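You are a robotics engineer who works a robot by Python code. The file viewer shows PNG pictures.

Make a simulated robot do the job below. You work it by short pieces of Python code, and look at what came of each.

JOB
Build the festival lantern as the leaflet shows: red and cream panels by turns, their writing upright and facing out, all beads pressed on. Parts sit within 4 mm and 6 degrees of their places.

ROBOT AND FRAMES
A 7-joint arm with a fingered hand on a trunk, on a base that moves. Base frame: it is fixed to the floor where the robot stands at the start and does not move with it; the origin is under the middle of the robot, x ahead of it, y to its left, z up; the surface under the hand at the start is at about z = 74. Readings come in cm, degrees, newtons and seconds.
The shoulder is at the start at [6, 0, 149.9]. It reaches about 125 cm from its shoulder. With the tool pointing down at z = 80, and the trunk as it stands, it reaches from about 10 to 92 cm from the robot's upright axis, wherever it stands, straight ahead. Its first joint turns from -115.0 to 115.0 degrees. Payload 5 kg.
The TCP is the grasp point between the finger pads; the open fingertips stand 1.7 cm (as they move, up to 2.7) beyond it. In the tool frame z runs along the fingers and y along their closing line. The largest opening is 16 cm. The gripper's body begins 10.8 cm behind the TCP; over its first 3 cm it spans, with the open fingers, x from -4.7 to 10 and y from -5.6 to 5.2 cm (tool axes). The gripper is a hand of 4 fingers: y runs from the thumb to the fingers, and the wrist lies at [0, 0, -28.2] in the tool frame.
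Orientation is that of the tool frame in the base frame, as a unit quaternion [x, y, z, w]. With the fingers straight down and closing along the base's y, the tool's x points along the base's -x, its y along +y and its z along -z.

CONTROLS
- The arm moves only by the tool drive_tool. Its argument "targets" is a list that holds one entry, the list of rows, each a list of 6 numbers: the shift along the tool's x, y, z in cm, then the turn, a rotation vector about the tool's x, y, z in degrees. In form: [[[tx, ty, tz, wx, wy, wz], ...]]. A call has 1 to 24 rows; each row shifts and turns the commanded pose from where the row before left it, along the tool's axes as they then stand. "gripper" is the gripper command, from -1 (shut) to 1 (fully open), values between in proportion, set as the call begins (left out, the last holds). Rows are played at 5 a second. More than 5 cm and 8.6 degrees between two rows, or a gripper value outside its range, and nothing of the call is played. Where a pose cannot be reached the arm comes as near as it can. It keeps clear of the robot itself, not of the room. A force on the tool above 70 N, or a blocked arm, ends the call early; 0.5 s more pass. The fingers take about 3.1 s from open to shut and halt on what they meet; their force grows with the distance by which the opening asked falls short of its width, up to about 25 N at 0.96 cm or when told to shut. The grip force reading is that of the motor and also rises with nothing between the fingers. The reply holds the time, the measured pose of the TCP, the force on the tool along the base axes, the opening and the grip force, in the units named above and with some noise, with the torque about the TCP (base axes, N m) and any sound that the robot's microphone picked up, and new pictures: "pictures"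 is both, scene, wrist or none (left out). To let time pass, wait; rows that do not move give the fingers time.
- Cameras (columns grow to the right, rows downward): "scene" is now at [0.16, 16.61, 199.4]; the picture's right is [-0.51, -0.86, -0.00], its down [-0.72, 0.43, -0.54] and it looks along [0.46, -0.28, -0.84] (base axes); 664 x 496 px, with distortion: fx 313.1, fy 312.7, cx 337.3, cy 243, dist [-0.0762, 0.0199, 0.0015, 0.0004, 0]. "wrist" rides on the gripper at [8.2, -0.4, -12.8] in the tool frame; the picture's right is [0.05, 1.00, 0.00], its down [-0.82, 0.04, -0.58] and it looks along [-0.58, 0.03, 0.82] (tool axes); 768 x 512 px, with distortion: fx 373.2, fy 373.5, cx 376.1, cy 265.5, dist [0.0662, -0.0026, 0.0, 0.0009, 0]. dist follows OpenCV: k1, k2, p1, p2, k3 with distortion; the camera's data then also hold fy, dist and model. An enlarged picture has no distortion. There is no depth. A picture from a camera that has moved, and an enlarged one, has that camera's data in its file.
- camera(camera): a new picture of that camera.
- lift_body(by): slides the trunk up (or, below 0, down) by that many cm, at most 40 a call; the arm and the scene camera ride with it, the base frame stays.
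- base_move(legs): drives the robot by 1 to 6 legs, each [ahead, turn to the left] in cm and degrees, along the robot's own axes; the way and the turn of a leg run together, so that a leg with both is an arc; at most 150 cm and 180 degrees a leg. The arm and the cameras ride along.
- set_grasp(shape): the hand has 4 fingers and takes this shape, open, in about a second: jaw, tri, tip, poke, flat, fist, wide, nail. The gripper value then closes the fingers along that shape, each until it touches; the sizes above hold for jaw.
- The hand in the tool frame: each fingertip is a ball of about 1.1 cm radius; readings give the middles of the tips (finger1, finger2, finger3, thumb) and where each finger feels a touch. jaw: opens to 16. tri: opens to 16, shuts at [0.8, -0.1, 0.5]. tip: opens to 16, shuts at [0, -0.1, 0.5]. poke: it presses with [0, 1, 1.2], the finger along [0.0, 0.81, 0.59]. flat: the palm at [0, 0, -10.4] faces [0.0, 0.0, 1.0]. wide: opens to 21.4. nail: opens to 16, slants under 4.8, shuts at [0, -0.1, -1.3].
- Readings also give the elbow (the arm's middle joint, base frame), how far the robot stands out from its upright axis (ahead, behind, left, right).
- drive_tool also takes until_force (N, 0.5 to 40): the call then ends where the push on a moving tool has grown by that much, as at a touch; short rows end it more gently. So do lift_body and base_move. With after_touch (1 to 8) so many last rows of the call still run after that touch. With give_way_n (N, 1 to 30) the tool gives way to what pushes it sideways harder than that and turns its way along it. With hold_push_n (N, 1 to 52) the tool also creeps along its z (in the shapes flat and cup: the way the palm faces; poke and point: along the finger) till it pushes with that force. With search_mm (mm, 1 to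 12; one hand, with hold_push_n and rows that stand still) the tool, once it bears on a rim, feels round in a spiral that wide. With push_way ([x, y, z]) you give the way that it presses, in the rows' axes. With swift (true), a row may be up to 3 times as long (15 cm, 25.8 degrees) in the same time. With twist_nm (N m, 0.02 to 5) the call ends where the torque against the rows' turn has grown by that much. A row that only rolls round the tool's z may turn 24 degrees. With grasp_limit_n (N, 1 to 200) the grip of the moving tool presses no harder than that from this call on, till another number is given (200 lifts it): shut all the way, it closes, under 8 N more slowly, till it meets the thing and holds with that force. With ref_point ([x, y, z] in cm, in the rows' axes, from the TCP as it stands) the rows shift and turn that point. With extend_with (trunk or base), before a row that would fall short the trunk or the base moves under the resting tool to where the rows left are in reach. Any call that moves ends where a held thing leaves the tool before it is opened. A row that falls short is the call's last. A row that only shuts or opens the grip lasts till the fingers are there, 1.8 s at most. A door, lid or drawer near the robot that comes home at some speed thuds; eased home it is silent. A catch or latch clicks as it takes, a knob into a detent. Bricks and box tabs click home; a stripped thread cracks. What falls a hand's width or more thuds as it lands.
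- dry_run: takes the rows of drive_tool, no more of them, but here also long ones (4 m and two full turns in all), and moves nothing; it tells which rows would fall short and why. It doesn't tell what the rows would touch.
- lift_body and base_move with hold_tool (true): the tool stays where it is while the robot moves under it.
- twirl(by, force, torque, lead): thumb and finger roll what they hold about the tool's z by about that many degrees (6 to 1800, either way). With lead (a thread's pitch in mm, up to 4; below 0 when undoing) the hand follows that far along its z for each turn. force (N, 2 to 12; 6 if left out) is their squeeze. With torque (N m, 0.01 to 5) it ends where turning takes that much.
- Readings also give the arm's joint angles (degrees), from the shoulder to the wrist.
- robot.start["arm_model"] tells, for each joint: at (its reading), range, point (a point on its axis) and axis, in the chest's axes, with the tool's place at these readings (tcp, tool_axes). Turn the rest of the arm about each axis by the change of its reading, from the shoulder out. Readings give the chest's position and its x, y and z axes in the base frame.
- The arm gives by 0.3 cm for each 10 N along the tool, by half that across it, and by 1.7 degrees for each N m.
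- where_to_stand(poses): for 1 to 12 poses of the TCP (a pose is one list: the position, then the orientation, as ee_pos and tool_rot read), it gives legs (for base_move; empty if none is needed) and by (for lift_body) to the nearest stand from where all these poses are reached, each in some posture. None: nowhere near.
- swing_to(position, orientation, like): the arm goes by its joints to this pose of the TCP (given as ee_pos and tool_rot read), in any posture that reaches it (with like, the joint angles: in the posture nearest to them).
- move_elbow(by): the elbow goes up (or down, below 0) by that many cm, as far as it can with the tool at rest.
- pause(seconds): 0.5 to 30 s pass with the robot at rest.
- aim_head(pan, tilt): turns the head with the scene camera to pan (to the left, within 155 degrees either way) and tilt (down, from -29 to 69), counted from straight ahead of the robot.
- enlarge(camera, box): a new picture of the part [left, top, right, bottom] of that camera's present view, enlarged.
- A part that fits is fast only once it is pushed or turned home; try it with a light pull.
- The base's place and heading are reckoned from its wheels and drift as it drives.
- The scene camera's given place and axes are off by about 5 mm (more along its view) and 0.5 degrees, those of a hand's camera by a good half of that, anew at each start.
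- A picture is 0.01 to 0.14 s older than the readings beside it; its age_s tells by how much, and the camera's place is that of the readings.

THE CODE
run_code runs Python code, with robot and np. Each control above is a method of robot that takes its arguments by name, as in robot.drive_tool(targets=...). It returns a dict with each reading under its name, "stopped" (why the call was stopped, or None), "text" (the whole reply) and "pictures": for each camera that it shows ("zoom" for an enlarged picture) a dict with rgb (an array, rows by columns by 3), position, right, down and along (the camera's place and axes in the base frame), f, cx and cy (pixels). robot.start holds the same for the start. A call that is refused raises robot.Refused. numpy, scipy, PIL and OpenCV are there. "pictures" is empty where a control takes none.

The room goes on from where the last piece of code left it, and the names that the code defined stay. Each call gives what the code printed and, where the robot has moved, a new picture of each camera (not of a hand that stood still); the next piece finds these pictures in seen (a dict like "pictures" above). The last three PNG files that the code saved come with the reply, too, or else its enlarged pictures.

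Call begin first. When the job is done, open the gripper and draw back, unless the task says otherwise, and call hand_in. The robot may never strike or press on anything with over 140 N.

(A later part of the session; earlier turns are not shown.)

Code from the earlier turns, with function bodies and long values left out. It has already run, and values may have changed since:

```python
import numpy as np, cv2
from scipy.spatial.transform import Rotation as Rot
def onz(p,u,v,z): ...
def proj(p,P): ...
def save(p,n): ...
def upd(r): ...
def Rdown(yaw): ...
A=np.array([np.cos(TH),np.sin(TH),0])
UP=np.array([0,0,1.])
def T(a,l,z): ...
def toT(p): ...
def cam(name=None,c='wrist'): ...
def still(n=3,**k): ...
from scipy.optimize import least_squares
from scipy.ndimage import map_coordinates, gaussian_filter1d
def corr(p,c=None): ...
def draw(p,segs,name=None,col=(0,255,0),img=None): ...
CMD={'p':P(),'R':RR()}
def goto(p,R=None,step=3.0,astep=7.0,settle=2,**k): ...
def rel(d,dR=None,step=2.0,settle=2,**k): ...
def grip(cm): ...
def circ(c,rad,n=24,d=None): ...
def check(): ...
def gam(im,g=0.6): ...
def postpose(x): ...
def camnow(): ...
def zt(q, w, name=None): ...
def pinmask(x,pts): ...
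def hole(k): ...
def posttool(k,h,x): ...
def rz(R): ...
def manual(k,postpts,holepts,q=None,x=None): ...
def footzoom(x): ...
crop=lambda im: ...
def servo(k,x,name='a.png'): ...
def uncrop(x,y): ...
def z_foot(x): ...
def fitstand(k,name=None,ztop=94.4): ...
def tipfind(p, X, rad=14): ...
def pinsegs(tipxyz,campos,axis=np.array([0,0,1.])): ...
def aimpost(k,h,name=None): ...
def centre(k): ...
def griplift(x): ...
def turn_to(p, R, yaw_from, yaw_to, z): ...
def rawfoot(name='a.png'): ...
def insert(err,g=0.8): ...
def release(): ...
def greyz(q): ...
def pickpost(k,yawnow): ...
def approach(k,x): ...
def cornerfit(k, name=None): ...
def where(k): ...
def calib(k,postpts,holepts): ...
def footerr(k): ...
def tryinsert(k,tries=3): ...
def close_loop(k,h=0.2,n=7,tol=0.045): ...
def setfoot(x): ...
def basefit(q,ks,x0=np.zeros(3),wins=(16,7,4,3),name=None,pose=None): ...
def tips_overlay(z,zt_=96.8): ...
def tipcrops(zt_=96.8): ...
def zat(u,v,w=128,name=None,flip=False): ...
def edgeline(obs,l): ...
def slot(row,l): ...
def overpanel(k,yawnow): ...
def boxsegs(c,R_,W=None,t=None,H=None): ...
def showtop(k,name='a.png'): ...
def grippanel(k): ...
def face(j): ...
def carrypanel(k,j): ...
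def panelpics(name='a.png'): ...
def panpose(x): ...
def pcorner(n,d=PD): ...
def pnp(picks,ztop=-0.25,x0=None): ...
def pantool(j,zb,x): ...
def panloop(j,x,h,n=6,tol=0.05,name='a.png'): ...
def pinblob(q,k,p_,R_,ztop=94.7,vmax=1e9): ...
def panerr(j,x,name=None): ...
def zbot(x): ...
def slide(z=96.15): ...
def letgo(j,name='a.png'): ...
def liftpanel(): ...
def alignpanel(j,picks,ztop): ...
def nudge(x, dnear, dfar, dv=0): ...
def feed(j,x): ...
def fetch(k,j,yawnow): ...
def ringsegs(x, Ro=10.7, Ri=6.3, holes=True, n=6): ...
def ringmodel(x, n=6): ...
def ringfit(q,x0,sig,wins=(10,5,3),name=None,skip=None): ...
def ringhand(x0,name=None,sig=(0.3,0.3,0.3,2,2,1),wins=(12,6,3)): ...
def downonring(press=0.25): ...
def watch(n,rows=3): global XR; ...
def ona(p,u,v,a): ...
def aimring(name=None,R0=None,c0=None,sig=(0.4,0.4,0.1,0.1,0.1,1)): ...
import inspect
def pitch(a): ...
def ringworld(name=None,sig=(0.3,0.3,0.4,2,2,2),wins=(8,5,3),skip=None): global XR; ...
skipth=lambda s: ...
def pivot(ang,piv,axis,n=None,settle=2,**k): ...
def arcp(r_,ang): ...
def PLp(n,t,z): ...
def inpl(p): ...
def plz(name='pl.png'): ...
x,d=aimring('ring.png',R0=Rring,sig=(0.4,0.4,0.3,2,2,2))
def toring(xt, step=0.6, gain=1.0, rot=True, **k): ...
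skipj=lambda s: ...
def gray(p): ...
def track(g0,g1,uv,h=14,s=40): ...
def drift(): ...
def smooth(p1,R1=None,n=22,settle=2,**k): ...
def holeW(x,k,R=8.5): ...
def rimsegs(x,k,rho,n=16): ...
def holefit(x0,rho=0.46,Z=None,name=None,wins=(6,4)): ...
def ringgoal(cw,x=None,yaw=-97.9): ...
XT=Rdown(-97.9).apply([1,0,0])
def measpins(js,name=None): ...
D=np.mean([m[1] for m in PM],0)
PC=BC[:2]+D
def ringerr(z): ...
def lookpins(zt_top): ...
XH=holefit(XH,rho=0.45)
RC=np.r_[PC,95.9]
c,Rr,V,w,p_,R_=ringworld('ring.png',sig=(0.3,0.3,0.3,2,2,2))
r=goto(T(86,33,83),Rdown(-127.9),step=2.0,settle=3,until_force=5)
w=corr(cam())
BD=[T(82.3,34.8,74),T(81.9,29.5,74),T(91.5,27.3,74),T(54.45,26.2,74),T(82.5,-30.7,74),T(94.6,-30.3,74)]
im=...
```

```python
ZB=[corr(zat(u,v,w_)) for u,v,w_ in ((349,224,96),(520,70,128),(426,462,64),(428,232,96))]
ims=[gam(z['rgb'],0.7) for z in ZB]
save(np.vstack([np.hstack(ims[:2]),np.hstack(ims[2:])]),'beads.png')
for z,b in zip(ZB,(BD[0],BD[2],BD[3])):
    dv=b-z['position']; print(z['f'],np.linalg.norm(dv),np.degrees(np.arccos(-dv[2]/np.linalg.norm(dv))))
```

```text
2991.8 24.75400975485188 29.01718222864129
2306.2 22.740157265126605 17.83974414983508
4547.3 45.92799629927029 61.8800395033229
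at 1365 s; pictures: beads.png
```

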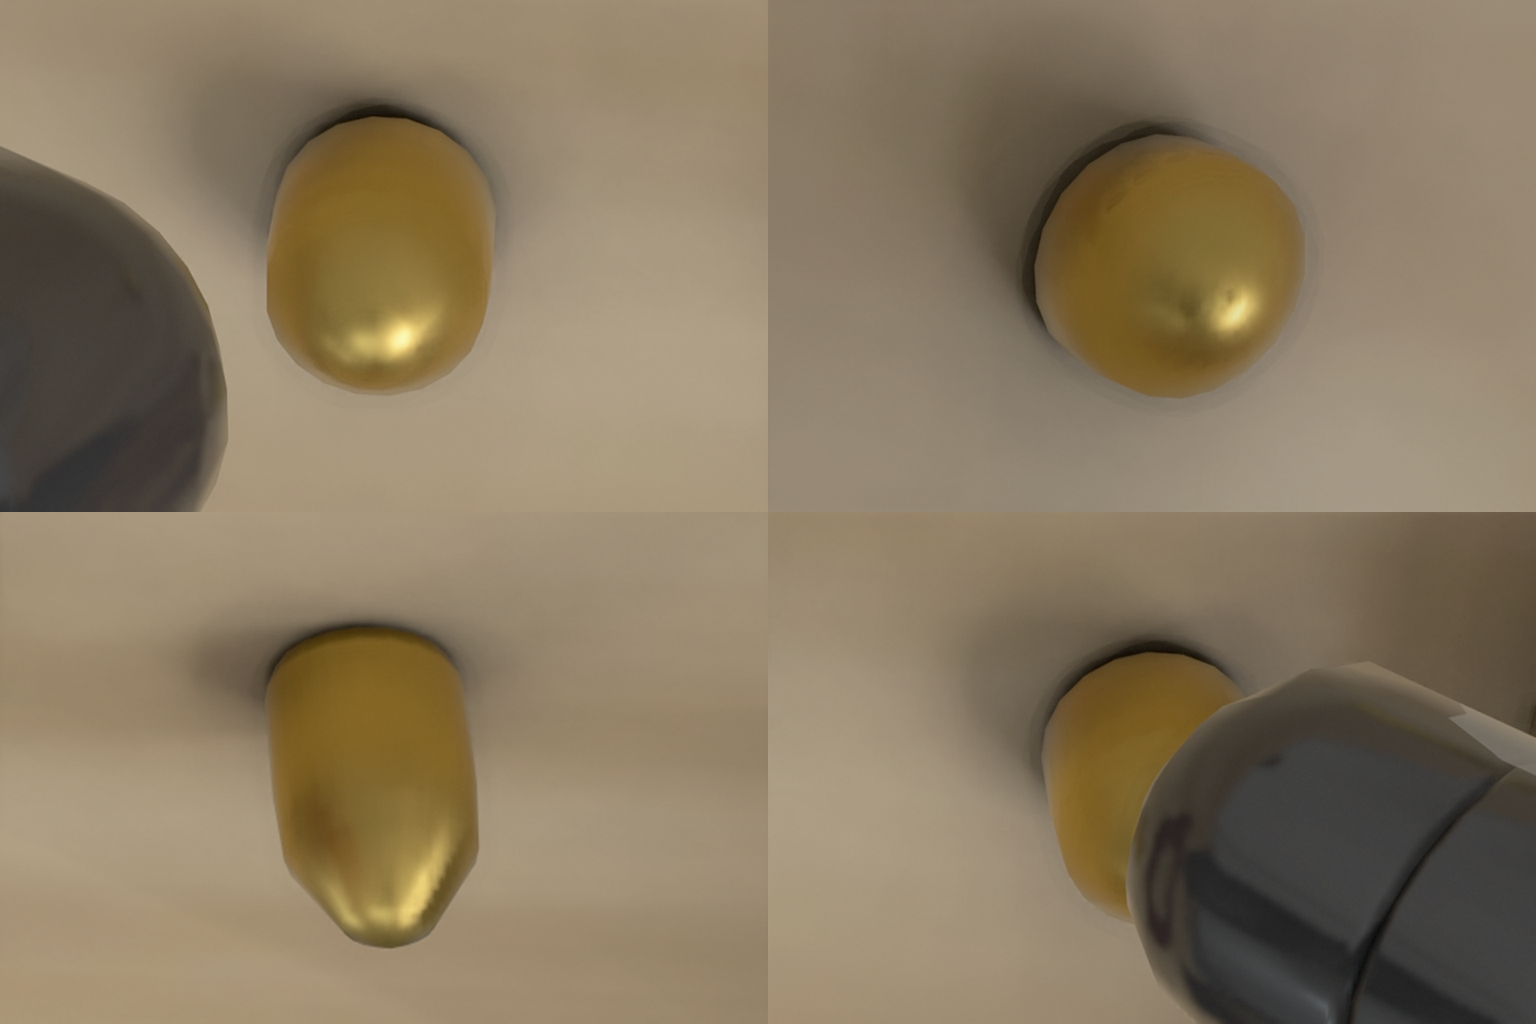

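```python
BP=np.array([0.88,0.9,1.4,0.4,2.25])   # r bottom, r shoulder, h shoulder, r top, H
def beadpts(c,ax=None,bp=None,n=40):
    bp=BP if bp is None else bp
    a=np.linspace(0,2*np.pi,n,endpoint=False); pts=[]
    for h,r_ in [(0,bp[0]-0.08),(0.08,bp[0]),(bp[2],bp[1]),(bp[4]-0.05,bp[3]),(bp[4],bp[3]*0.6)]:
        pts.append(np.c_[r_*np.cos(a),r_*np.sin(a),np.full(n,h)])
    pts=np.concatenate(pts)
    if ax is not None: pts=ax.apply(pts)
    return pts+c
from scipy.spatial import ConvexHull
def hulld(uv,pts):
    E=ConvexHull(uv).equations; return (pts@E[:,:2].T+E[:,2]).max(1)
def goldcontour(q,uv0,amin=2000,smin=135):
    rgb=cv2.GaussianBlur(q['rgb'],(0,0),1.0); hsv=cv2.cvtColor(rgb,cv2.COLOR_RGB2HSV)
    m=((hsv[...,0]>=13)&(hsv[...,0]<=35)&(hsv[...,1]>smin)&(hsv[...,2]>45)).astype(np.uint8)
    m=cv2.morphologyEx(m,cv2.MORPH_OPEN,np.ones((5,5),np.uint8)); m=cv2.morphologyEx(m,cv2.MORPH_CLOSE,np.ones((9,9),np.uint8))
    cs=[c for c in cv2.findContours(m,cv2.RETR_EXTERNAL,cv2.CHAIN_APPROX_NONE)[0] if cv2.contourArea(c)>amin]
    c=min(cs,key=lambda c:np.linalg.norm(c[:,0].mean(0)-uv0)); return c[:,0].astype(float)
def hullsegs(uv,step=14):
    h=uv[ConvexHull(uv).vertices]; h=np.vstack([h,h[:1]]); s=np.r_[0,np.cumsum(np.linalg.norm(np.diff(h,axis=0),axis=1))]
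    t=np.linspace(0,s[-1],int(s[-1]/step)+1); return np.c_[np.interp(t,s,h[:,0]),np.interp(t,s,h[:,1])]
def edgepts(q,uv,win=6,dark=False):
    # strongest colour edge along the normals of the model outline; drops points whose outside is a (grey, dark) finger
    img=cv2.GaussianBlur(q['rgb'].astype(np.float32),(0,0),1.0); H_,W_=img.shape[:2]; poly=hullsegs(uv); out=[]; cen=poly.mean(0)
    s=np.arange(-win-6,win+6.01,0.5)
    for a_,b_ in zip(poly[:-1],poly[1:]):
        t=(b_-a_)/np.linalg.norm(b_-a_); n=np.array([t[1],-t[0]]); m_=(a_+b_)/2
        if n@(m_-cen)<0: n=-n
        G=m_+s[None,:,None]*n+np.array([-3,0,3])[:,None,None]*t
        if G.min()<1 or G[...,0].max()>W_-2 or G[...,1].max()>H_-2: continue
        pr=np.stack([map_coordinates(img[...,c],[G[...,1],G[...,0]],order=1).mean(0) for c in range(3)],1)
        g=np.linalg.norm(gaussian_filter1d(pr,1.5,axis=0,order=1),axis=1); j=12+np.argmax(g[12:-12])
        if j in (12,len(s)-13) or g[j]<1.0: continue
        o=pr[min(j+10,len(s)-1)]; i_=pr[max(j-10,0)]
        if (o.max()-o.min())<0.22*o.max()+3 and o.max()<120: continue
        if (i_.max()-i_.min())<0.3*i_.max(): continue
        out.append(m_+n*(s[j]+0.25*(g[j-1]-g[j+1])/(g[j-1]-2*g[j]+g[j+1]-1e-9)))
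    return np.array(out)
def beadrough(q,c0):
    cn=goldcontour(q,proj(q,c0+[0,0,1])); h=cv2.convexHull(cn.astype(np.float32)); M=cv2.moments(h)
    return onz(q,(M['m10']/M['m00'],M['m01']/M['m00']),c0[2]+0.95)*[1,1,0]+[0,0,c0[2]]
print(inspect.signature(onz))
C0=[beadrough(z,b) for z,b in zip(ZB[:3],(BD[0],BD[2],BD[3]))]; print([toT(c_) for c_ in C0])
x=np.r_[BP,np.array(C0)[:,:2].ravel()]
for wn in (16,8,4):
    EP=[edgepts(z,proj(z,beadpts(np.r_[x[5+2*i:7+2*i],74],bp=x[:5])),wn) for i,z in enumerate(ZB[:3])]
    s=least_squares(lambda x:np.concatenate([hulld(proj(z,beadpts(np.r_[x[5+2*i:7+2*i],74],bp=x[:5])),EP[i]) for i,z in enumerate(ZB[:3])]),x,loss='soft_l1',diff_step=1e-4); x=s.x
    print(x[:5],np.median(np.abs(s.fun)),[len(e_) for e_ in EP])
BP=x[:5].copy()
for i,k in enumerate((0,2,3)): BD[k]=np.r_[x[5+2*i:7+2*i],74]; print(toT(BD[k]))
def beadim(z,pts,ep=None):
    im=gam(z['rgb'],0.7).copy(); cv2.polylines(im,[np.round(hullsegs(proj(z,pts),4)).astype(np.int32)],True,(0,255,0),1)
    if ep is not None:
        for p in ep: cv2.circle(im,(int(round(p[0])),int(round(p[1]))),2,(255,0,255),-1)
    return im
save(np.hstack([beadim(z,beadpts(BD[k]),EP[i])[:,128:640] for i,(z,k) in enumerate(zip(ZB[:3],(0,2,3)))]),'beads.png')
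```

```text
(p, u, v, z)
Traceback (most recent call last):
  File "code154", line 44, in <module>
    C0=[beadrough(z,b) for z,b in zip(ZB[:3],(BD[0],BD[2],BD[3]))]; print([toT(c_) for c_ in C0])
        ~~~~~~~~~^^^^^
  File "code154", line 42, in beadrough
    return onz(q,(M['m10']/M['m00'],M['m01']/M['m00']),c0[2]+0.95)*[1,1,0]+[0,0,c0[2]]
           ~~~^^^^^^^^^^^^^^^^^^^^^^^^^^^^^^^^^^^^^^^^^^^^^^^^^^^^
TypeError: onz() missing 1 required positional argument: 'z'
at 1365 s; pictures: none, as the robot has not moved
```

```python
def beadrough(q,c0):
    cn=goldcontour(q,proj(q,c0+[0,0,1])); h=cv2.convexHull(cn.astype(np.float32)); M=cv2.moments(h)
    return onz(q,M['m10']/M['m00'],M['m01']/M['m00'],c0[2]+0.95)*[1,1,0]+[0,0,c0[2]]
C0=[beadrough(z,b) for z,b in zip(ZB[:3],(BD[0],BD[2],BD[3]))]; print([toT(c_) for c_ in C0])
x=np.r_[BP,np.array(C0)[:,:2].ravel()]
for wn in (16,8,4):
    EP=[edgepts(z,proj(z,beadpts(np.r_[x[5+2*i:7+2*i],74],bp=x[:5])),wn) for i,z in enumerate(ZB[:3])]
    s=least_squares(lambda x:np.concatenate([hulld(proj(z,beadpts(np.r_[x[5+2*i:7+2*i],74],bp=x[:5])),EP[i]) for i,z in enumerate(ZB[:3])]),x,loss='soft_l1'); x=s.x
    print(x[:5],np.median(np.abs(s.fun)),[len(e_) for e_ in EP])
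BP=x[:5].copy()
for i,k in enumerate((0,2,3)): BD[k]=np.r_[x[5+2*i:7+2*i],74]; print(toT(BD[k]))
def beadim(z,pts,ep=None):
    im=gam(z['rgb'],0.7).copy(); cv2.polylines(im,[np.round(hullsegs(proj(z,pts),4)).astype(np.int32)],True,(0,255,0),1)
    if ep is not None:
        for p in ep: cv2.circle(im,(int(round(p[0])),int(round(p[1]))),2,(255,0,255),-1)
    return im
save(np.hstack([beadim(z,beadpts(BD[k]),EP[i])[:,128:640] for i,(z,k) in enumerate(zip(ZB[:3],(0,2,3)))]),'beads.png')
```

```text
[array([82.71, 34.8 , 74.  ]), array([91.54, 26.39, 74.  ]), array([54.47, 26.38, 74.  ])]
[0.88 0.86 1.47 0.42 2.25] 0.8146826887837619 [59, 60, 62]
[0.88 0.86 1.47 0.42 2.26] 0.7746606227938599 [58, 58, 60]
[0.89 0.86 1.44 0.41 2.26] 0.6701287393846371 [58, 59, 56]
[82.58 34.8  74.  ]
[91.5  26.35 74.  ]
[54.54 26.4  74.  ]
at 1365 s; pictures: beads.png
```

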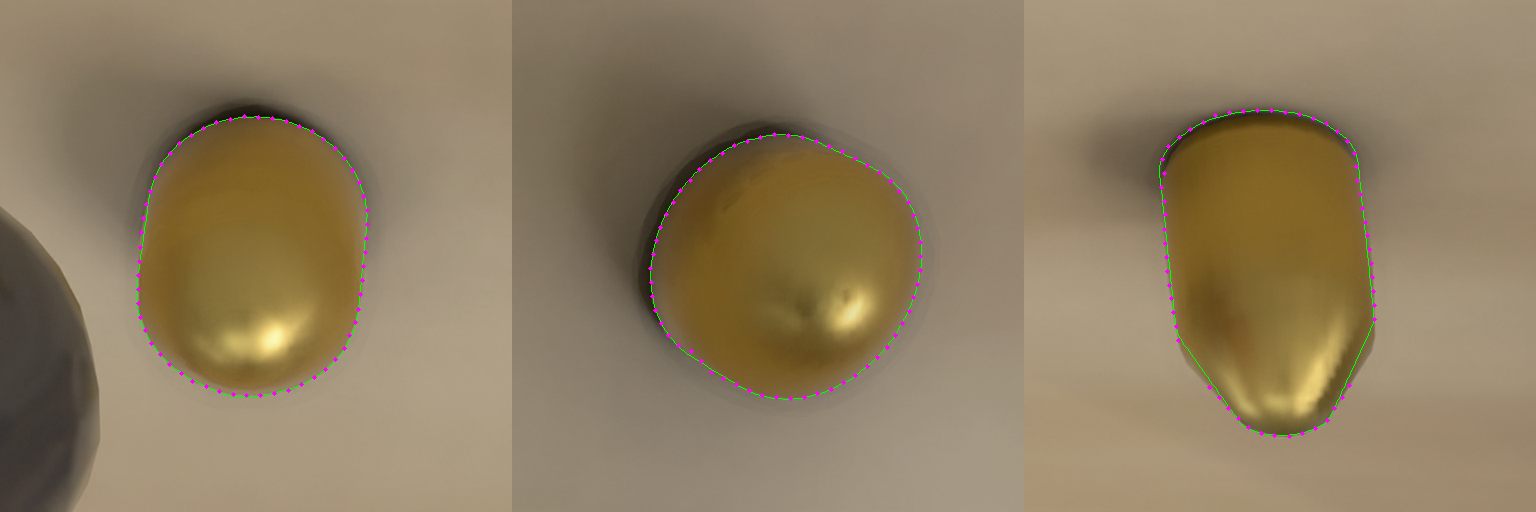

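```python
FLIP=Rot.from_euler('x',180,degrees=True)
def bead_in(x): return beadpts(x[:3],Rot.from_rotvec(np.radians([x[3],x[4],0]))*FLIP)   # tool frame, x[:3]=bottom centre
def beadfit(x0,sig,name=None,wins=(14,7,4),rough=False,w_=128):
    x0=np.array(x0,float); z=zt(x0[:3]+[0,0,-1.1],w_); x=x0.copy()
    if rough:
        cn=goldcontour(z,proj(z,x0[:3]+[0,0,-1])); M=cv2.moments(cv2.convexHull(cn.astype(np.float32))); uv=np.array([M['m10'],M['m01']])/M['m00']
        def cen(x):
            M=cv2.moments(cv2.convexHull(proj(z,bead_in(x)).astype(np.float32))); return np.array([M['m10'],M['m01']])/M['m00']
        for it in range(3):
            J=np.stack([(cen(x+e)-cen(x-e))/0.2 for e in 0.1*np.eye(5)[:2]],1); x[:2]+=np.linalg.solve(J,uv-cen(x))
    for wn in wins:
        ep=edgepts(z,proj(z,bead_in(x)),wn)
        s=least_squares(lambda x:np.r_[hulld(proj(z,bead_in(x)),ep)/1.5,(x-x0)/np.array(sig)],x,loss='soft_l1'); x=s.x
    print('bead',x.round(2),'med',np.median(np.abs(s.fun[:-5])).round(2),'n',len(ep))
    beadfit.im=beadim(z,bead_in(x),ep)
    if name: save(beadfit.im,name)
    return x
def aimbead(b,name=None):
    w,p_,R_=camnow(); t=np.degrees((R_.inv()*Rdown(np.degrees(np.arctan2(*R_.apply([0,1,0])[1::-1])))).as_rotvec())
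    x=beadfit(np.r_[R_.inv().apply(b-p_),t[:2]],[1,1,0.03,0.1,0.1],name,rough=True)
    bw=p_+R_.apply(x[:3]); print('bead at',toT(bw),'tcp',toT(p_)); return x,bw,p_,R_
YB=-38.7
r=goto(BD[0]+[0,0,9]+0.15*A,Rdown(YB),step=1.5,astep=6,settle=1,gripper=grip(3.6))
r=goto(BD[0]+[0,0,4.6]+0.15*A,Rdown(YB),step=1.2,settle=3,until_force=3); print(r['finger_gap'],r['fingertips'])
x,bw,p_,R_=aimbead(BD[0],'b.png')
```

```text
3.68 [[2.97, 12.5, -1.46], [0.01, 2.85, 0.6], [-3.0, 12.18, -1.2], [0.0, -3.01, 0.43]]
bead [-0.   -0.01  4.42  0.12  0.09] med 0.36 n 53
bead at [82.51 34.81 74.04] tcp [82.51 34.82 78.46]
at 1371 s; pictures: scene, wrist, b.png
```

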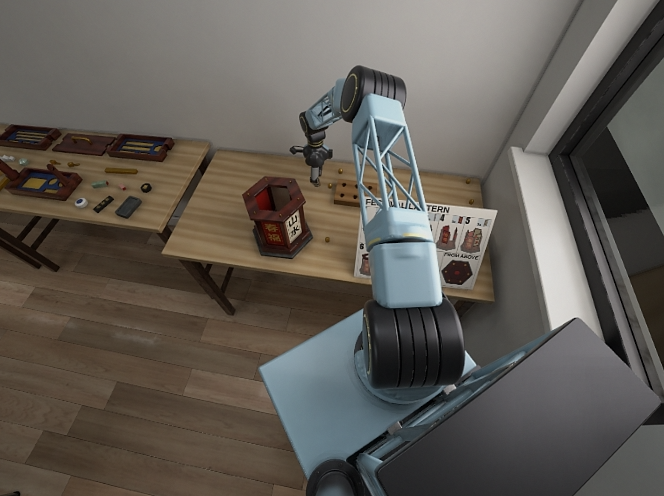

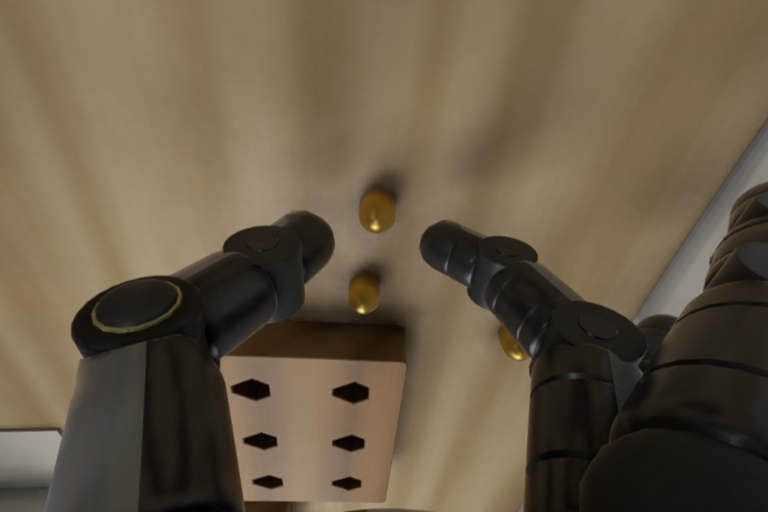

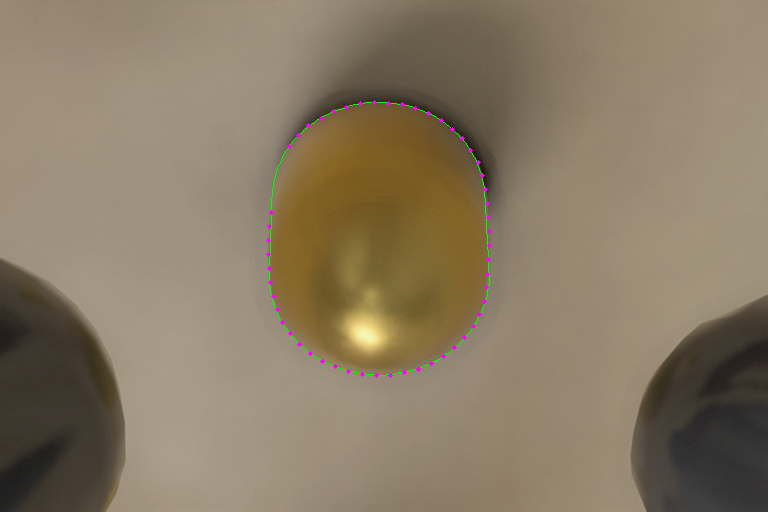

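```python
def downonbead(x,b,name='b.png'):
    r=rel(CMD['R'].apply([x[0],x[1]+0.12,0])*0.8-(x[2]-2.5)*UP,step=0.6,settle=2,until_force=3); assert not r['stopped']
    x,bw,p_,R_=aimbead(b)
    if np.hypot(x[0],x[1]+0.12)>0.1: r=rel(CMD['R'].apply([x[0],x[1]+0.12,0])*0.6,settle=2)
    r=rel([0,0,-1.2],step=0.1,settle=0,until_force=2.0); r=still(2); print(r['mean force'],r.get('touch'))
    return aimbead(b,name)
x,bw,p_,R_=downonbead(x,bw*[1,1,0]+[0,0,74])
```

```text
bead [ 0.03 -0.17  2.67  0.11 -0.01] med 0.42 n 47
bead at [82.52 34.77 74.  ] tcp [82.68 34.74 76.68]
STOPPED/RESYNC: stopped in row 12: the force on the tool changed by as much as was asked; the commanded pose now lies on the row's line, as far along as the tool got [-0.09  0.04  0.42 -0.08 -0.04  0.1 ] []
[0.33, -0.07, 1.5] [None, None, None, [-0.07, -3.45, 1.9]]
bead [-0.03 -0.17  1.85  0.05 -0.01] med 0.38 n 46
bead at [82.47 34.69 73.99] tcp [82.63 34.72 75.84]
at 1375 s; pictures: scene, wrist, b.png
```

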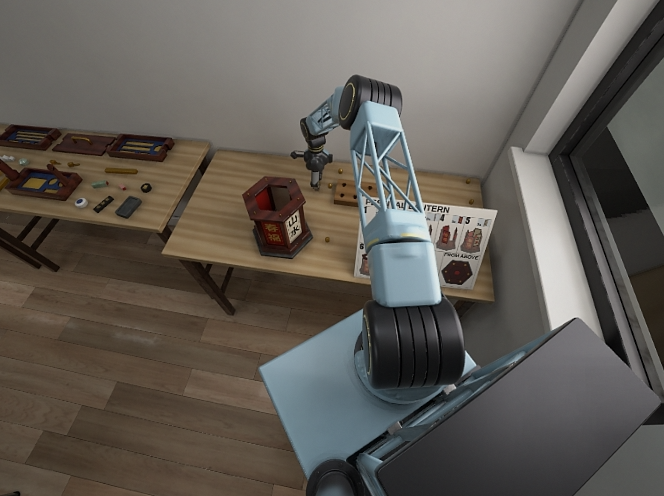

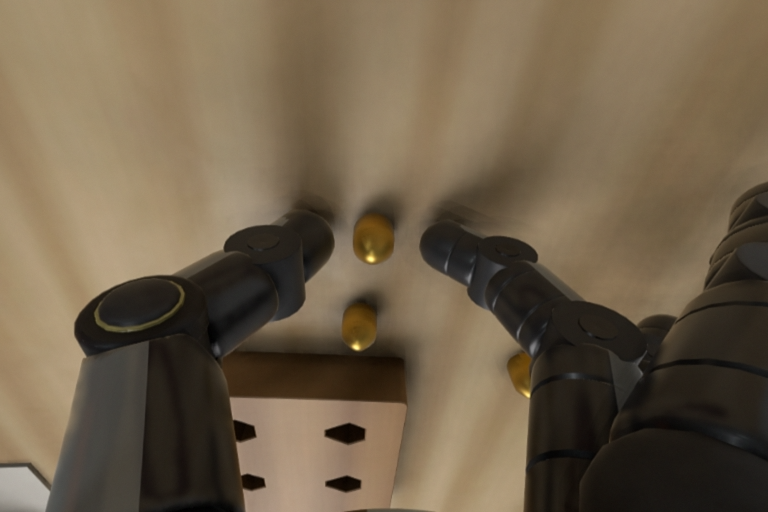

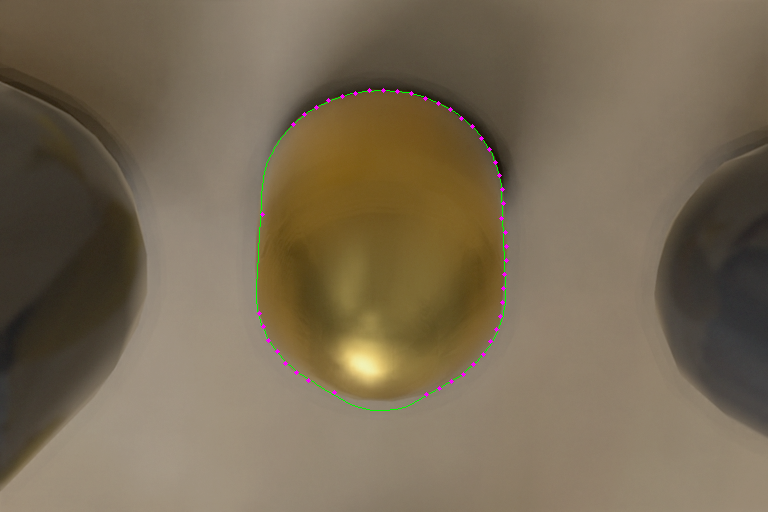

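```python
zc=zt(x[:3]+[0,0,-1.1],128)
y=np.r_[0.88,0.87,1.5,0.38,2.2,x[:2],BD[3][:2],BD[0][:2]]
def models(y): return [(zc,beadpts(np.r_[y[5:7],x[2]],FLIP,bp=y[:5])),(ZB[2],beadpts(np.r_[y[7:9],74],bp=y[:5])),(ZB[0],beadpts(np.r_[y[9:11],74],bp=y[:5]))]
for wn in (10,6,4):
    EP=[edgepts(z,proj(z,p),wn) for z,p in models(y)]; EP[1]=EP[1][EP[1][:,1]>175]
    s=least_squares(lambda y:np.concatenate([hulld(proj(z,p),e_) for (z,p),e_ in zip(models(y),EP)]),y,loss='soft_l1'); y=s.x
print(y[:7],np.median(np.abs(s.fun))); BP=y[:5].copy()
save(np.hstack([beadim(z,p,e_)[:,128:640] for (z,p),e_ in zip(models(y),EP)]),'beads.png')
r=rel(CMD['R'].apply([0,-0.1,0])+0.03*UP,settle=2)
for i in range(6):
    r=still(2,gripper=-1,grasp_limit_n=6); print(r['t'],r['finger_gap'],r['grip_force'],r['wrist_force'],r['fingertips'][1],r['fingertips'][3],r.get('touch'))
    if r['grip_force']>4.5: break
r=rel([0,0,1.2],step=0.2,settle=3); print(r['stopped'],r['finger_gap'],r['grip_force'],r['wrist_force'],r['fingertips'],r.get('touch'))
XB=beadfit([0,-0.05,1.85,0,0],[0.3,0.3,0.15,5,5],'b.png')
```

```text
[ 0.9   0.86  1.44  0.4   2.11 -0.04 -0.17] 0.5269482192795749
1378.0 1.34 5.8 [-0.6, 0.2, 0.1] [0.0, 1.68, 0.65] [0.02, -1.89, 0.37] [None, [-0.08, 0.79, 0.77], None, [0.04, -0.87, 0.68]]
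None 1.32 5.5 [-0.6, 0.4, -0.3] [[2.99, 9.91, 0.36], [0.0, 1.68, 0.65], [-3.01, 9.82, 0.44], [0.02, -1.89, 0.37]] [None, [-0.02, 0.75, 0.87], None, [0.04, -0.91, 0.68]]
bead [ 0.04 -0.1   1.68  2.22 -2.73] med 0.28 n 32
at 1380 s; pictures: scene, wrist, beads.png, b.png
```

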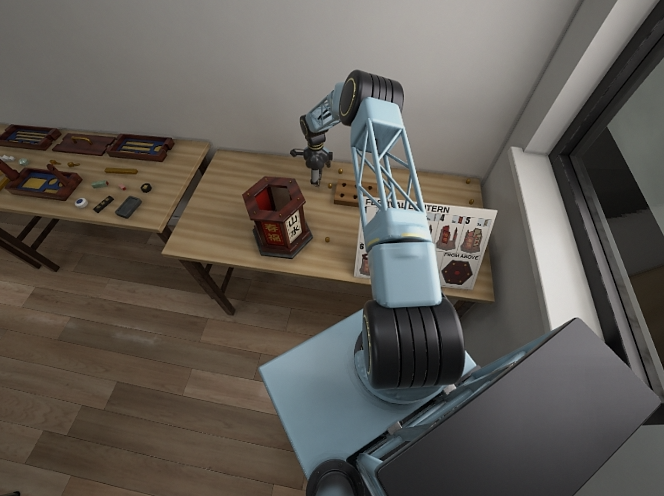

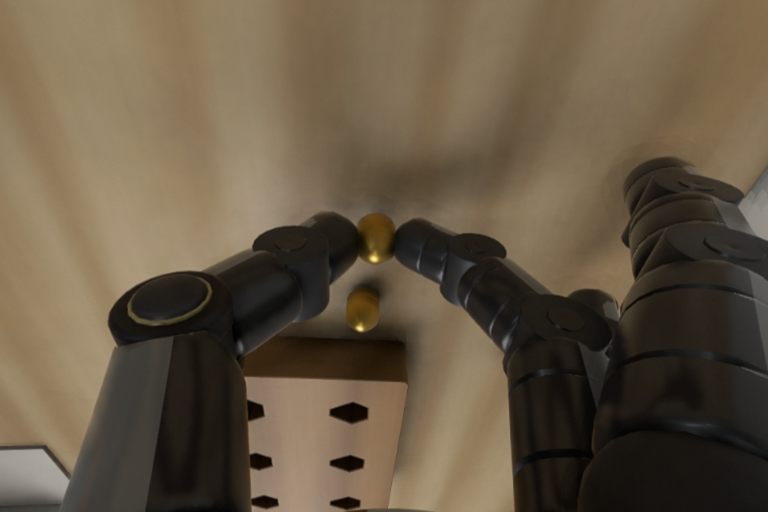

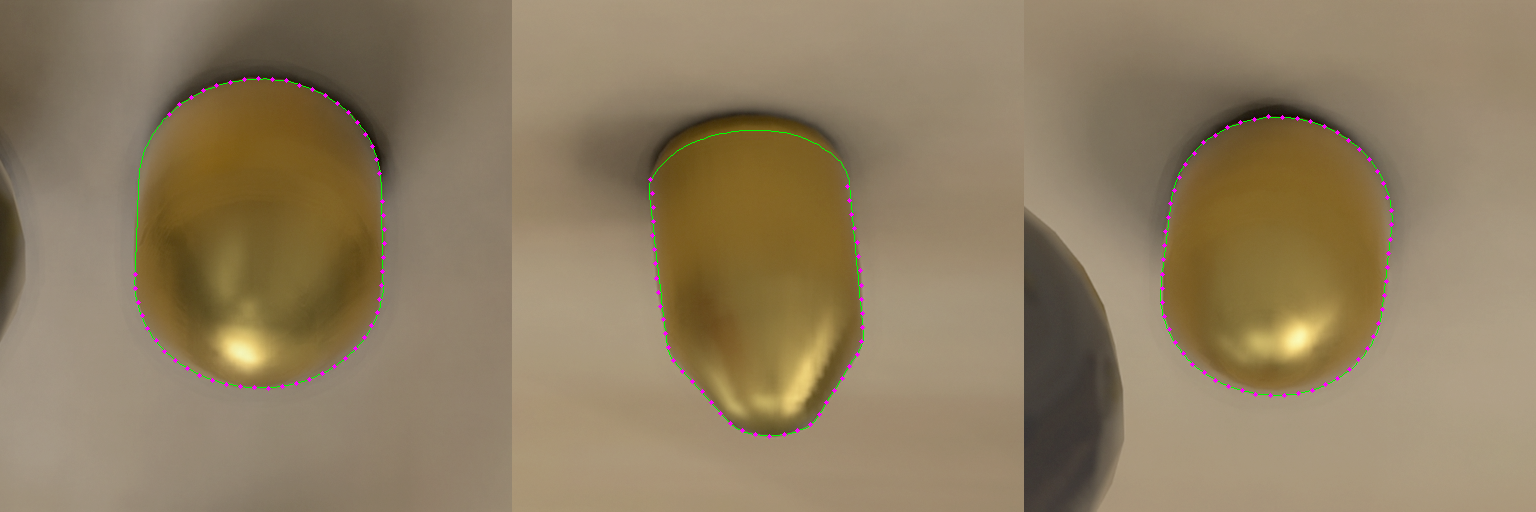

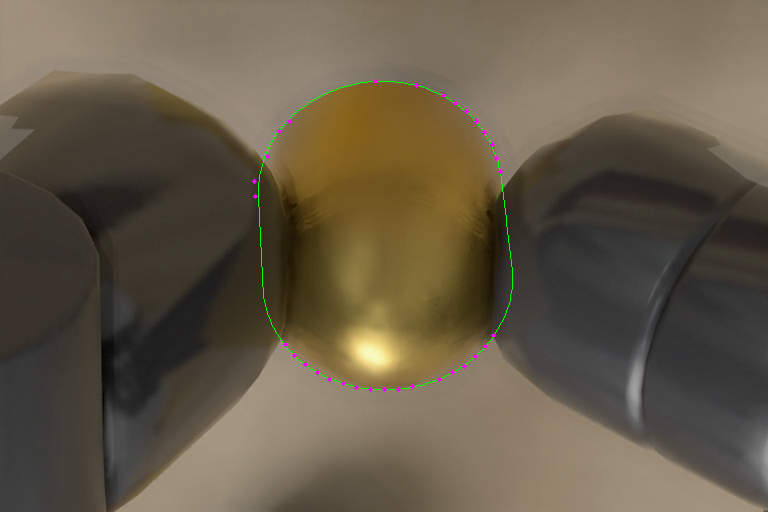

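```python
BP=np.array([0.89,0.865,1.5,0.39,2.18])
XB=beadfit([0,-0.05,1.87,0,0],[0.3,0.3,0.03,4,2],'b.png')
def pinw(j): return np.r_[hole(j)[:2]+D,95.9]
def carry(j,yaw=-38.7,zb=98.4):
    R1=Rdown(yaw); pg=np.r_[pinw(j)[:2],zb]-R1.apply(XB[:3])
    p=CMD['p'].copy(); p[2]=max(p[2],103.5)
    r=smooth(p,n=int(np.clip(abs(p[2]-CMD['p'][2])/1.5,4,22)),settle=0); assert not r['stopped']
    p1=np.r_[pg[:2],103.5]
    r=smooth(p1,R1,n=22,settle=0); assert not r['stopped']
    r=smooth(pg,R1,n=6,settle=3,until_force=3); print(r['stopped'],r['finger_gap'],r['grip_force'],r.get('touch'))
carry(1)
XB=beadfit(XB,[0.3,0.3,0.03,4,2],'b.png')
w,p_,R_=camnow(); pt=R_.inv().apply(pinw(1)-p_); print(pt)
z=zt(pt+[0,0,-0.5],128); save(draw(z,np.concatenate([circ(pt,0.45),circ(pt-[0,0,0.9],0.1)]),img=gam(z['rgb'],0.6)),'pin.png')
```

```text
bead [-0.05 -0.07  1.88  1.18 -2.28] med 0.22 n 30
None 1.31 5.9 [None, [0.03, 0.84, 0.77], None, [-0.04, -0.81, 0.7]]
bead [-0.04 -0.1   1.88  0.16 -2.46] med 0.3 n 13
[-0.03 -0.02  4.63]
at 1391 s; pictures: scene, wrist, b.png, pin.png
```

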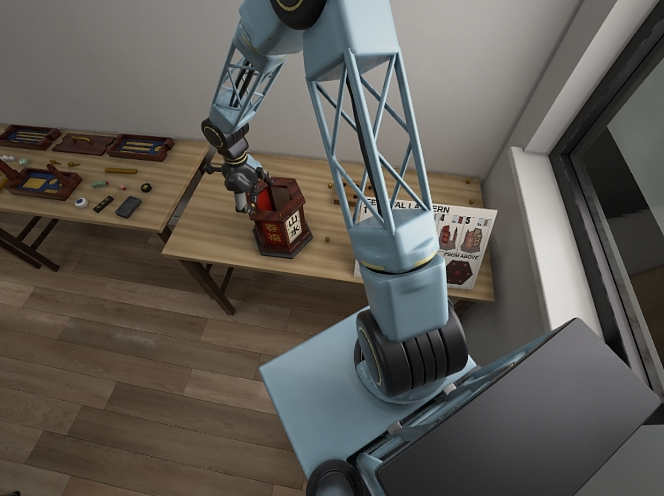

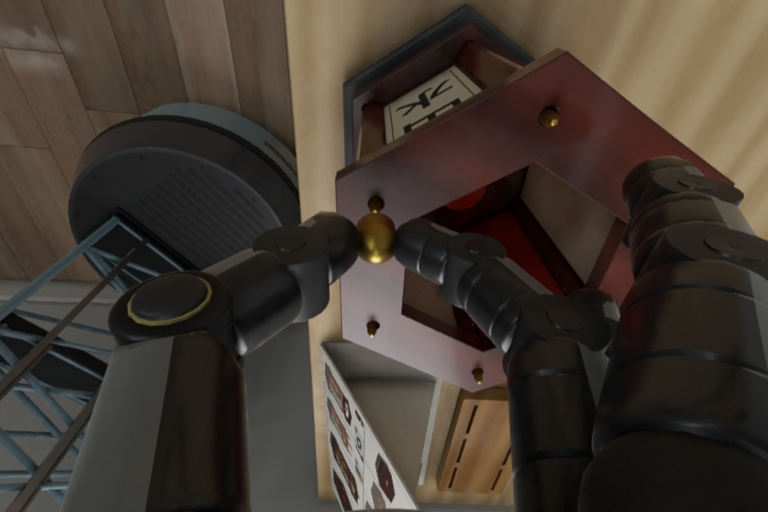

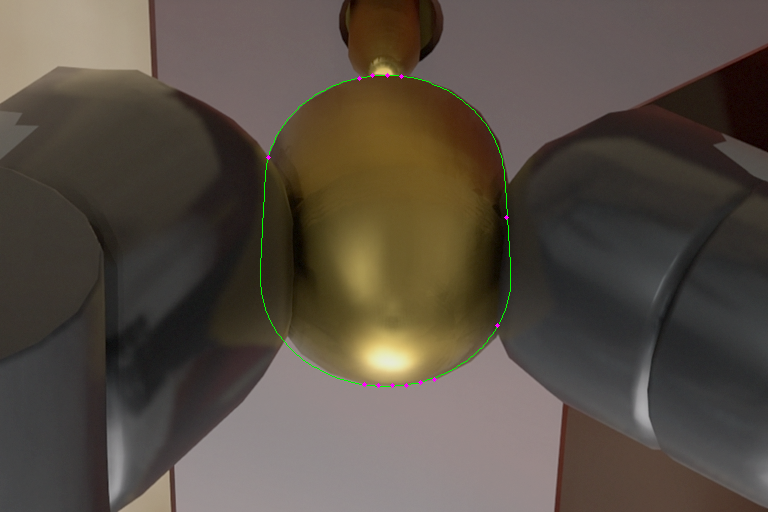

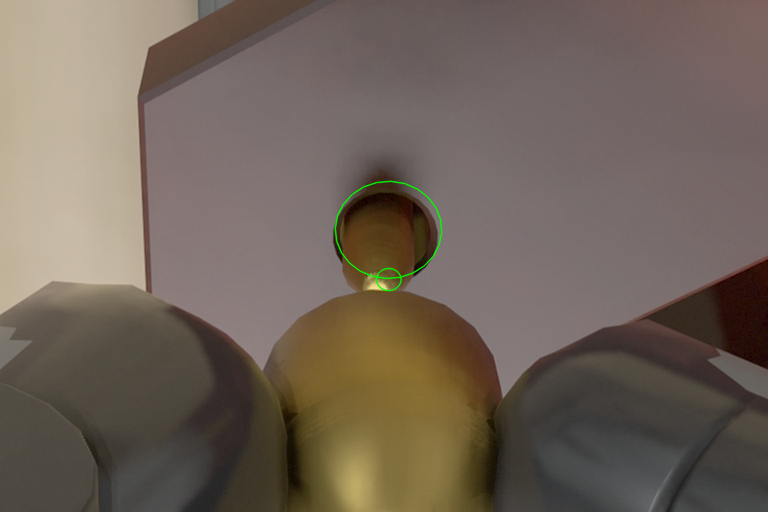

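```python
r=rel(CMD['R'].apply([-0.05,0,0])-1.4*UP,step=0.35,settle=3,until_force=2.5); print(r['stopped'])
w,p_,R_=camnow(); pt=R_.inv().apply(pinw(1)-p_); print('pin model',pt)
z=zt(pt+[0,0,-0.5],128); im1=draw(z,np.concatenate([circ(np.r_[XB[:2],pt[2]],0.45)]),img=gam(z['rgb'],0.6))
r=rel([0,0,-1.0],step=0.06,settle=0,until_force=2.5); r=still(3); print(r['mean force'],r['grip_force'],r.get('touch'))
w,p_,R_=camnow(); pt=R_.inv().apply(pinw(1)-p_); print('pin model',pt)
x=beadfit(XB,[0.3,0.3,0.03,4,2]); save(np.hstack([im1,beadfit.im]),'b.png')
```

```text
None
pin model [ 0.07 -0.04  3.22]
[-0.44, -0.01, -0.43] 5.8 [None, [-0.02, 0.79, 0.8], None, [-0.01, -0.93, 0.69]]
pin model [-0.08  0.03  2.25]
bead [-0.05 -0.08  1.89 -0.59 -2.71] med 0.35 n 21
at 1397 s; pictures: scene, wrist, b.png
```

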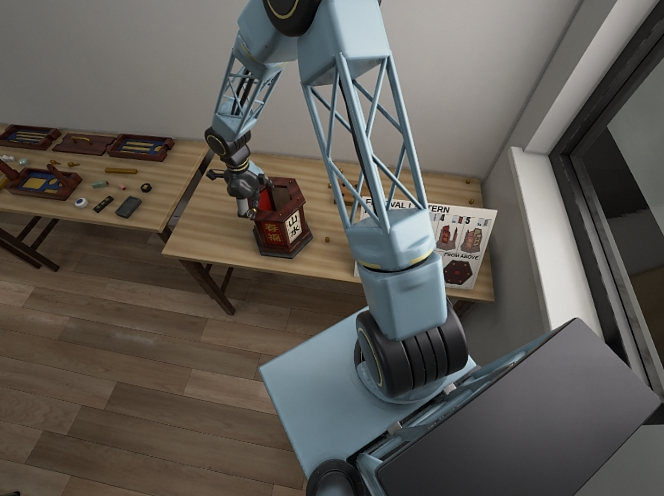

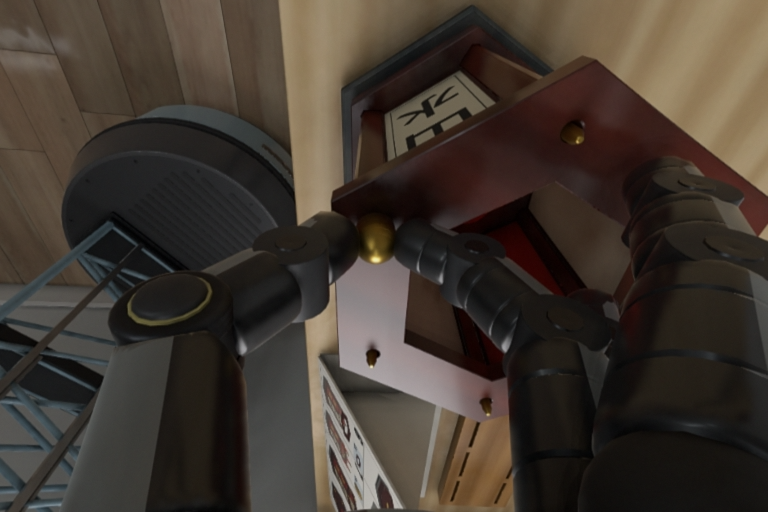

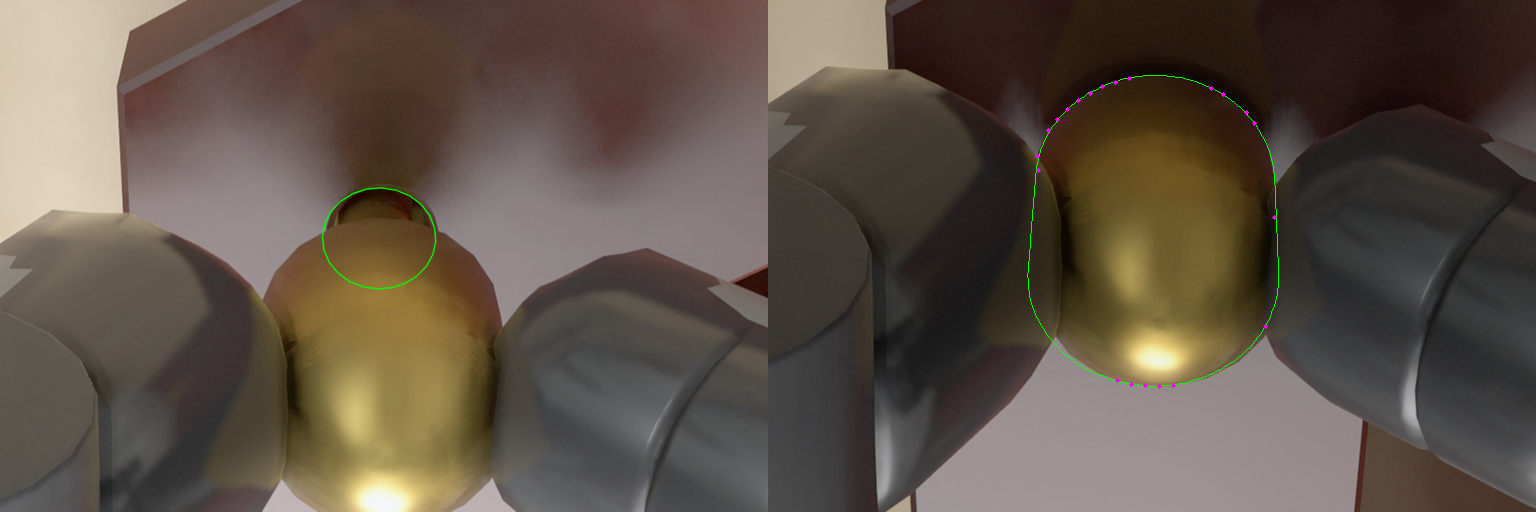

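```python
for i in range(6):
    r=rel([0,0,-0.1],step=0.05,settle=3,until_force=4)
    w,p_,R_=camnow(); pt=R_.inv().apply(pinw(1)-p_)
    print(r['stopped'],r.get('mean force'),r['grip_force'],r.get('touch'),'ring z in tool',pt[2].round(2))
    if r['stopped'] or r['mean force'][2]>3: break
x=beadfit(XB,[0.3,0.3,0.03,4,2],'b.png'); print(r['text'])
```

```text
None [-0.22, -0.46, -0.15] 6.2 [None, [-0.1, 0.85, 0.83], None, [-0.01, -0.93, 0.63]] ring z in tool 2.06
SOUND ['heard: snap']
None [-0.11, 0.25, 2.51] 6.3 [None, [-0.13, 0.8, 0.78], None, [-0.01, -1.0, 0.7]] ring z in tool 1.88
None [0.23, 0.0, 2.71] 6.7 [None, [-0.1, 0.85, 0.77], None, [-0.01, -0.99, 0.71]] ring z in tool 1.89
None [-0.86, 0.0, 5.49] 6.0 [None, [-0.03, 0.84, 0.8], None, [-0.03, -0.97, 0.64]] ring z in tool 1.83
bead [-0.08 -0.07  1.87  0.2  -0.96] med 0.27 n 38
t: 1401.8
ee_pos: [66.87, 7.82, 97.8]
tool_rot: [0.903, 0.43, 0.0, 0.001]
wrist_force: [-0.2, -0.1, 5.3]
mean force: [-0.86, 0.0, 5.49]
wrist_torque: [0.02, -0.01, 0.03]
finger_gap: 1.33
grip_force: 6.0
shape: tip
fingertips: [[2.99, 9.91, 0.36], [0.0, 1.68, 0.65], [-3.01, 9.82, 0.44], [0.02, -1.89, 0.37]]
touch: [-, [-0.03, 0.84, 0.8], -, [-0.03, -0.97, 0.64]]
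joint angles: [10.3, 38.8, 22.3, 111.3, -24.8, 34.6, 67.3]
elbow: [40.24, -4.45, 161.66]
joints allow a turn about the tool's z of: [180.0, -270.0]
trunk travel left (down, up): [-60.8, 38.2]
robot x, y, heading: [-0.09, -0.08, 0.1]
stands out: [78.3, 31.0, 35.0, 35.0]
chest position: [0.07, 0.05, 125.27]
chest axes: [[1.0, 0.0, 0.0002], [0.0, 1.0, 0.0], [-0.0002, 0.0, 1.0]]
head pan, tilt: [-29.9, 57.1]
at 1402 s; pictures: scene, wrist, b.png
```

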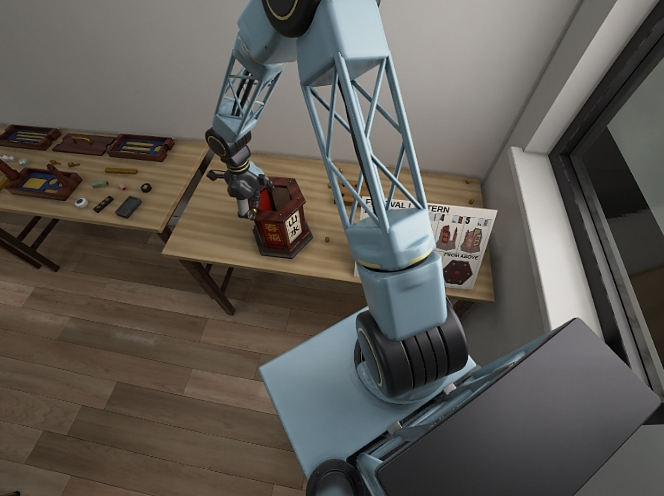

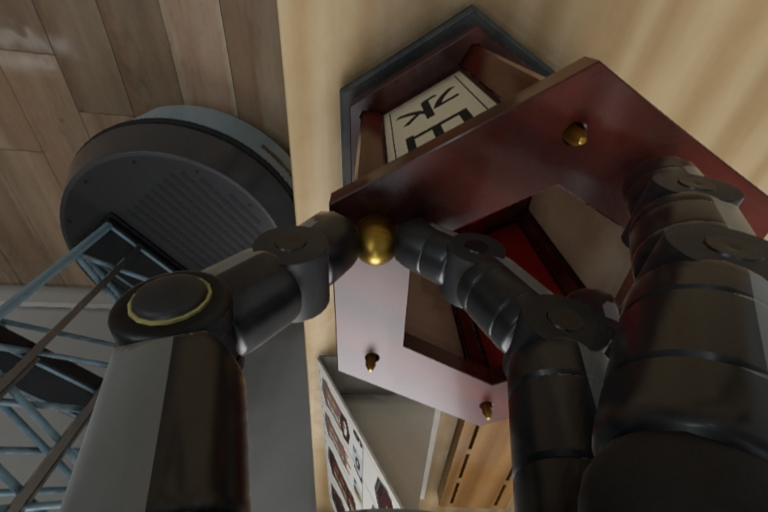

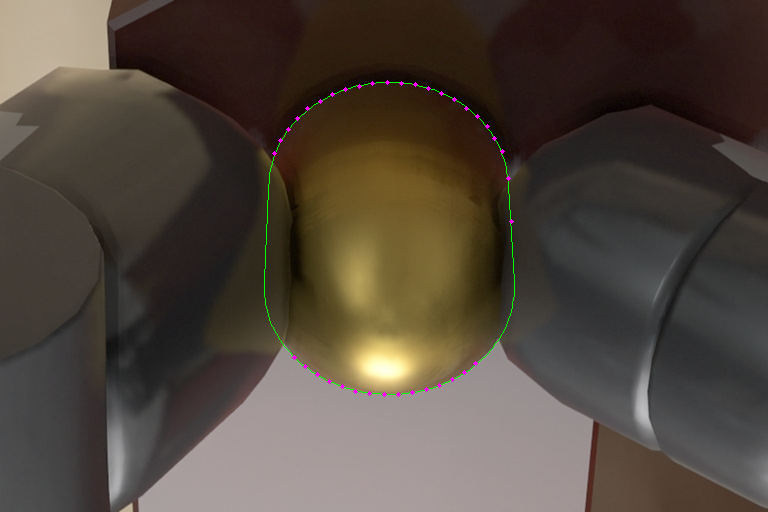

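```python
def pulltest(j,fmax=1.6):
    out=[]
    for i in range(8):
        r=rel([0,0,0.07],settle=4); f=r['mean force'][2]; w,p_,R_=camnow(); out.append((f,round(float(R_.inv().apply(pinw(j)-p_)[2]),2)))
        if f<-fmax: break
    print('pull',out); 
    return out
o=pulltest(1)
x=beadfit(XB,[0.3,0.3,0.03,4,2],'b.png')
```

```text
pull [(5.49, 1.83), (3.98, 1.85), (1.6, 1.9), (1.32, 1.9), (-0.53, 2.03), (-0.95, 2.08), (-1.4, 2.11), (-1.61, 2.15)]
bead [-0.03 -0.07  1.9  -4.28 -4.75] med 0.7 n 29
at 1411 s; pictures: scene, wrist, b.png
```

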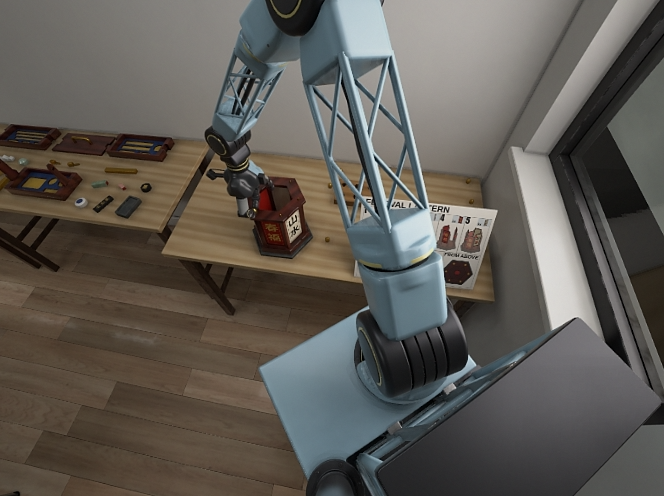

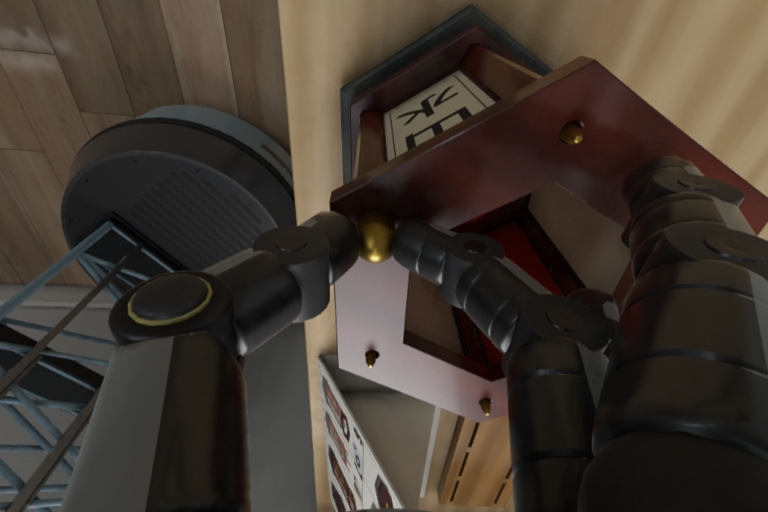

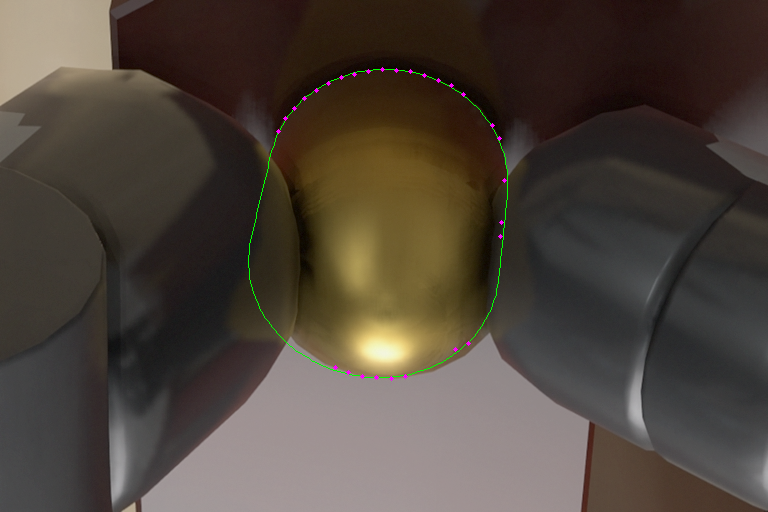

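```python
r=rel([0,0,-0.55],step=0.07,settle=3,until_force=7); print(r['stopped'],r['mean force'] if 'mean force' in r else r['wrist_force'],r.get('touch'))
r=rel([0,0,0.15],settle=1)
r=still(4,gripper=grip(3.6)); print(r['finger_gap'],r['mean force'])
r=rel([0,0,3.5],step=0.7,settle=2)
w,p_,R_=camnow(); pt=R_.inv().apply(pinw(1)-p_); print(pt)
x=beadfit(np.r_[pt,0,0],[0.3,0.3,0.05,4,2],'b.png',rough=True); print(x[:3]-pt)
```

```text
STOPPED/RESYNC: stopped in row 9: the force on the tool changed by as much as was asked; the commanded pose now lies on the row's line, as far along as the tool got [ 0.19  0.16  0.46 -0.08 -0.04 -0.28] []
stopped in row 9: the force on the tool changed by as much as was asked; the commanded pose now lies on the row's line, as far along as the tool got [0.3, 0.5, 2.1] [None, [-0.02, 0.85, 0.8], None, [-0.02, -0.91, 0.49]]
3.46 [0.05, -0.19, 0.08]
[ 0.02 -0.06  5.61]
bead [-0.24  0.01  5.6  -0.5   0.3 ] med 0.1 n 14
[-0.26  0.07 -0.  ]
at 1417 s; pictures: scene, wrist, b.png
```

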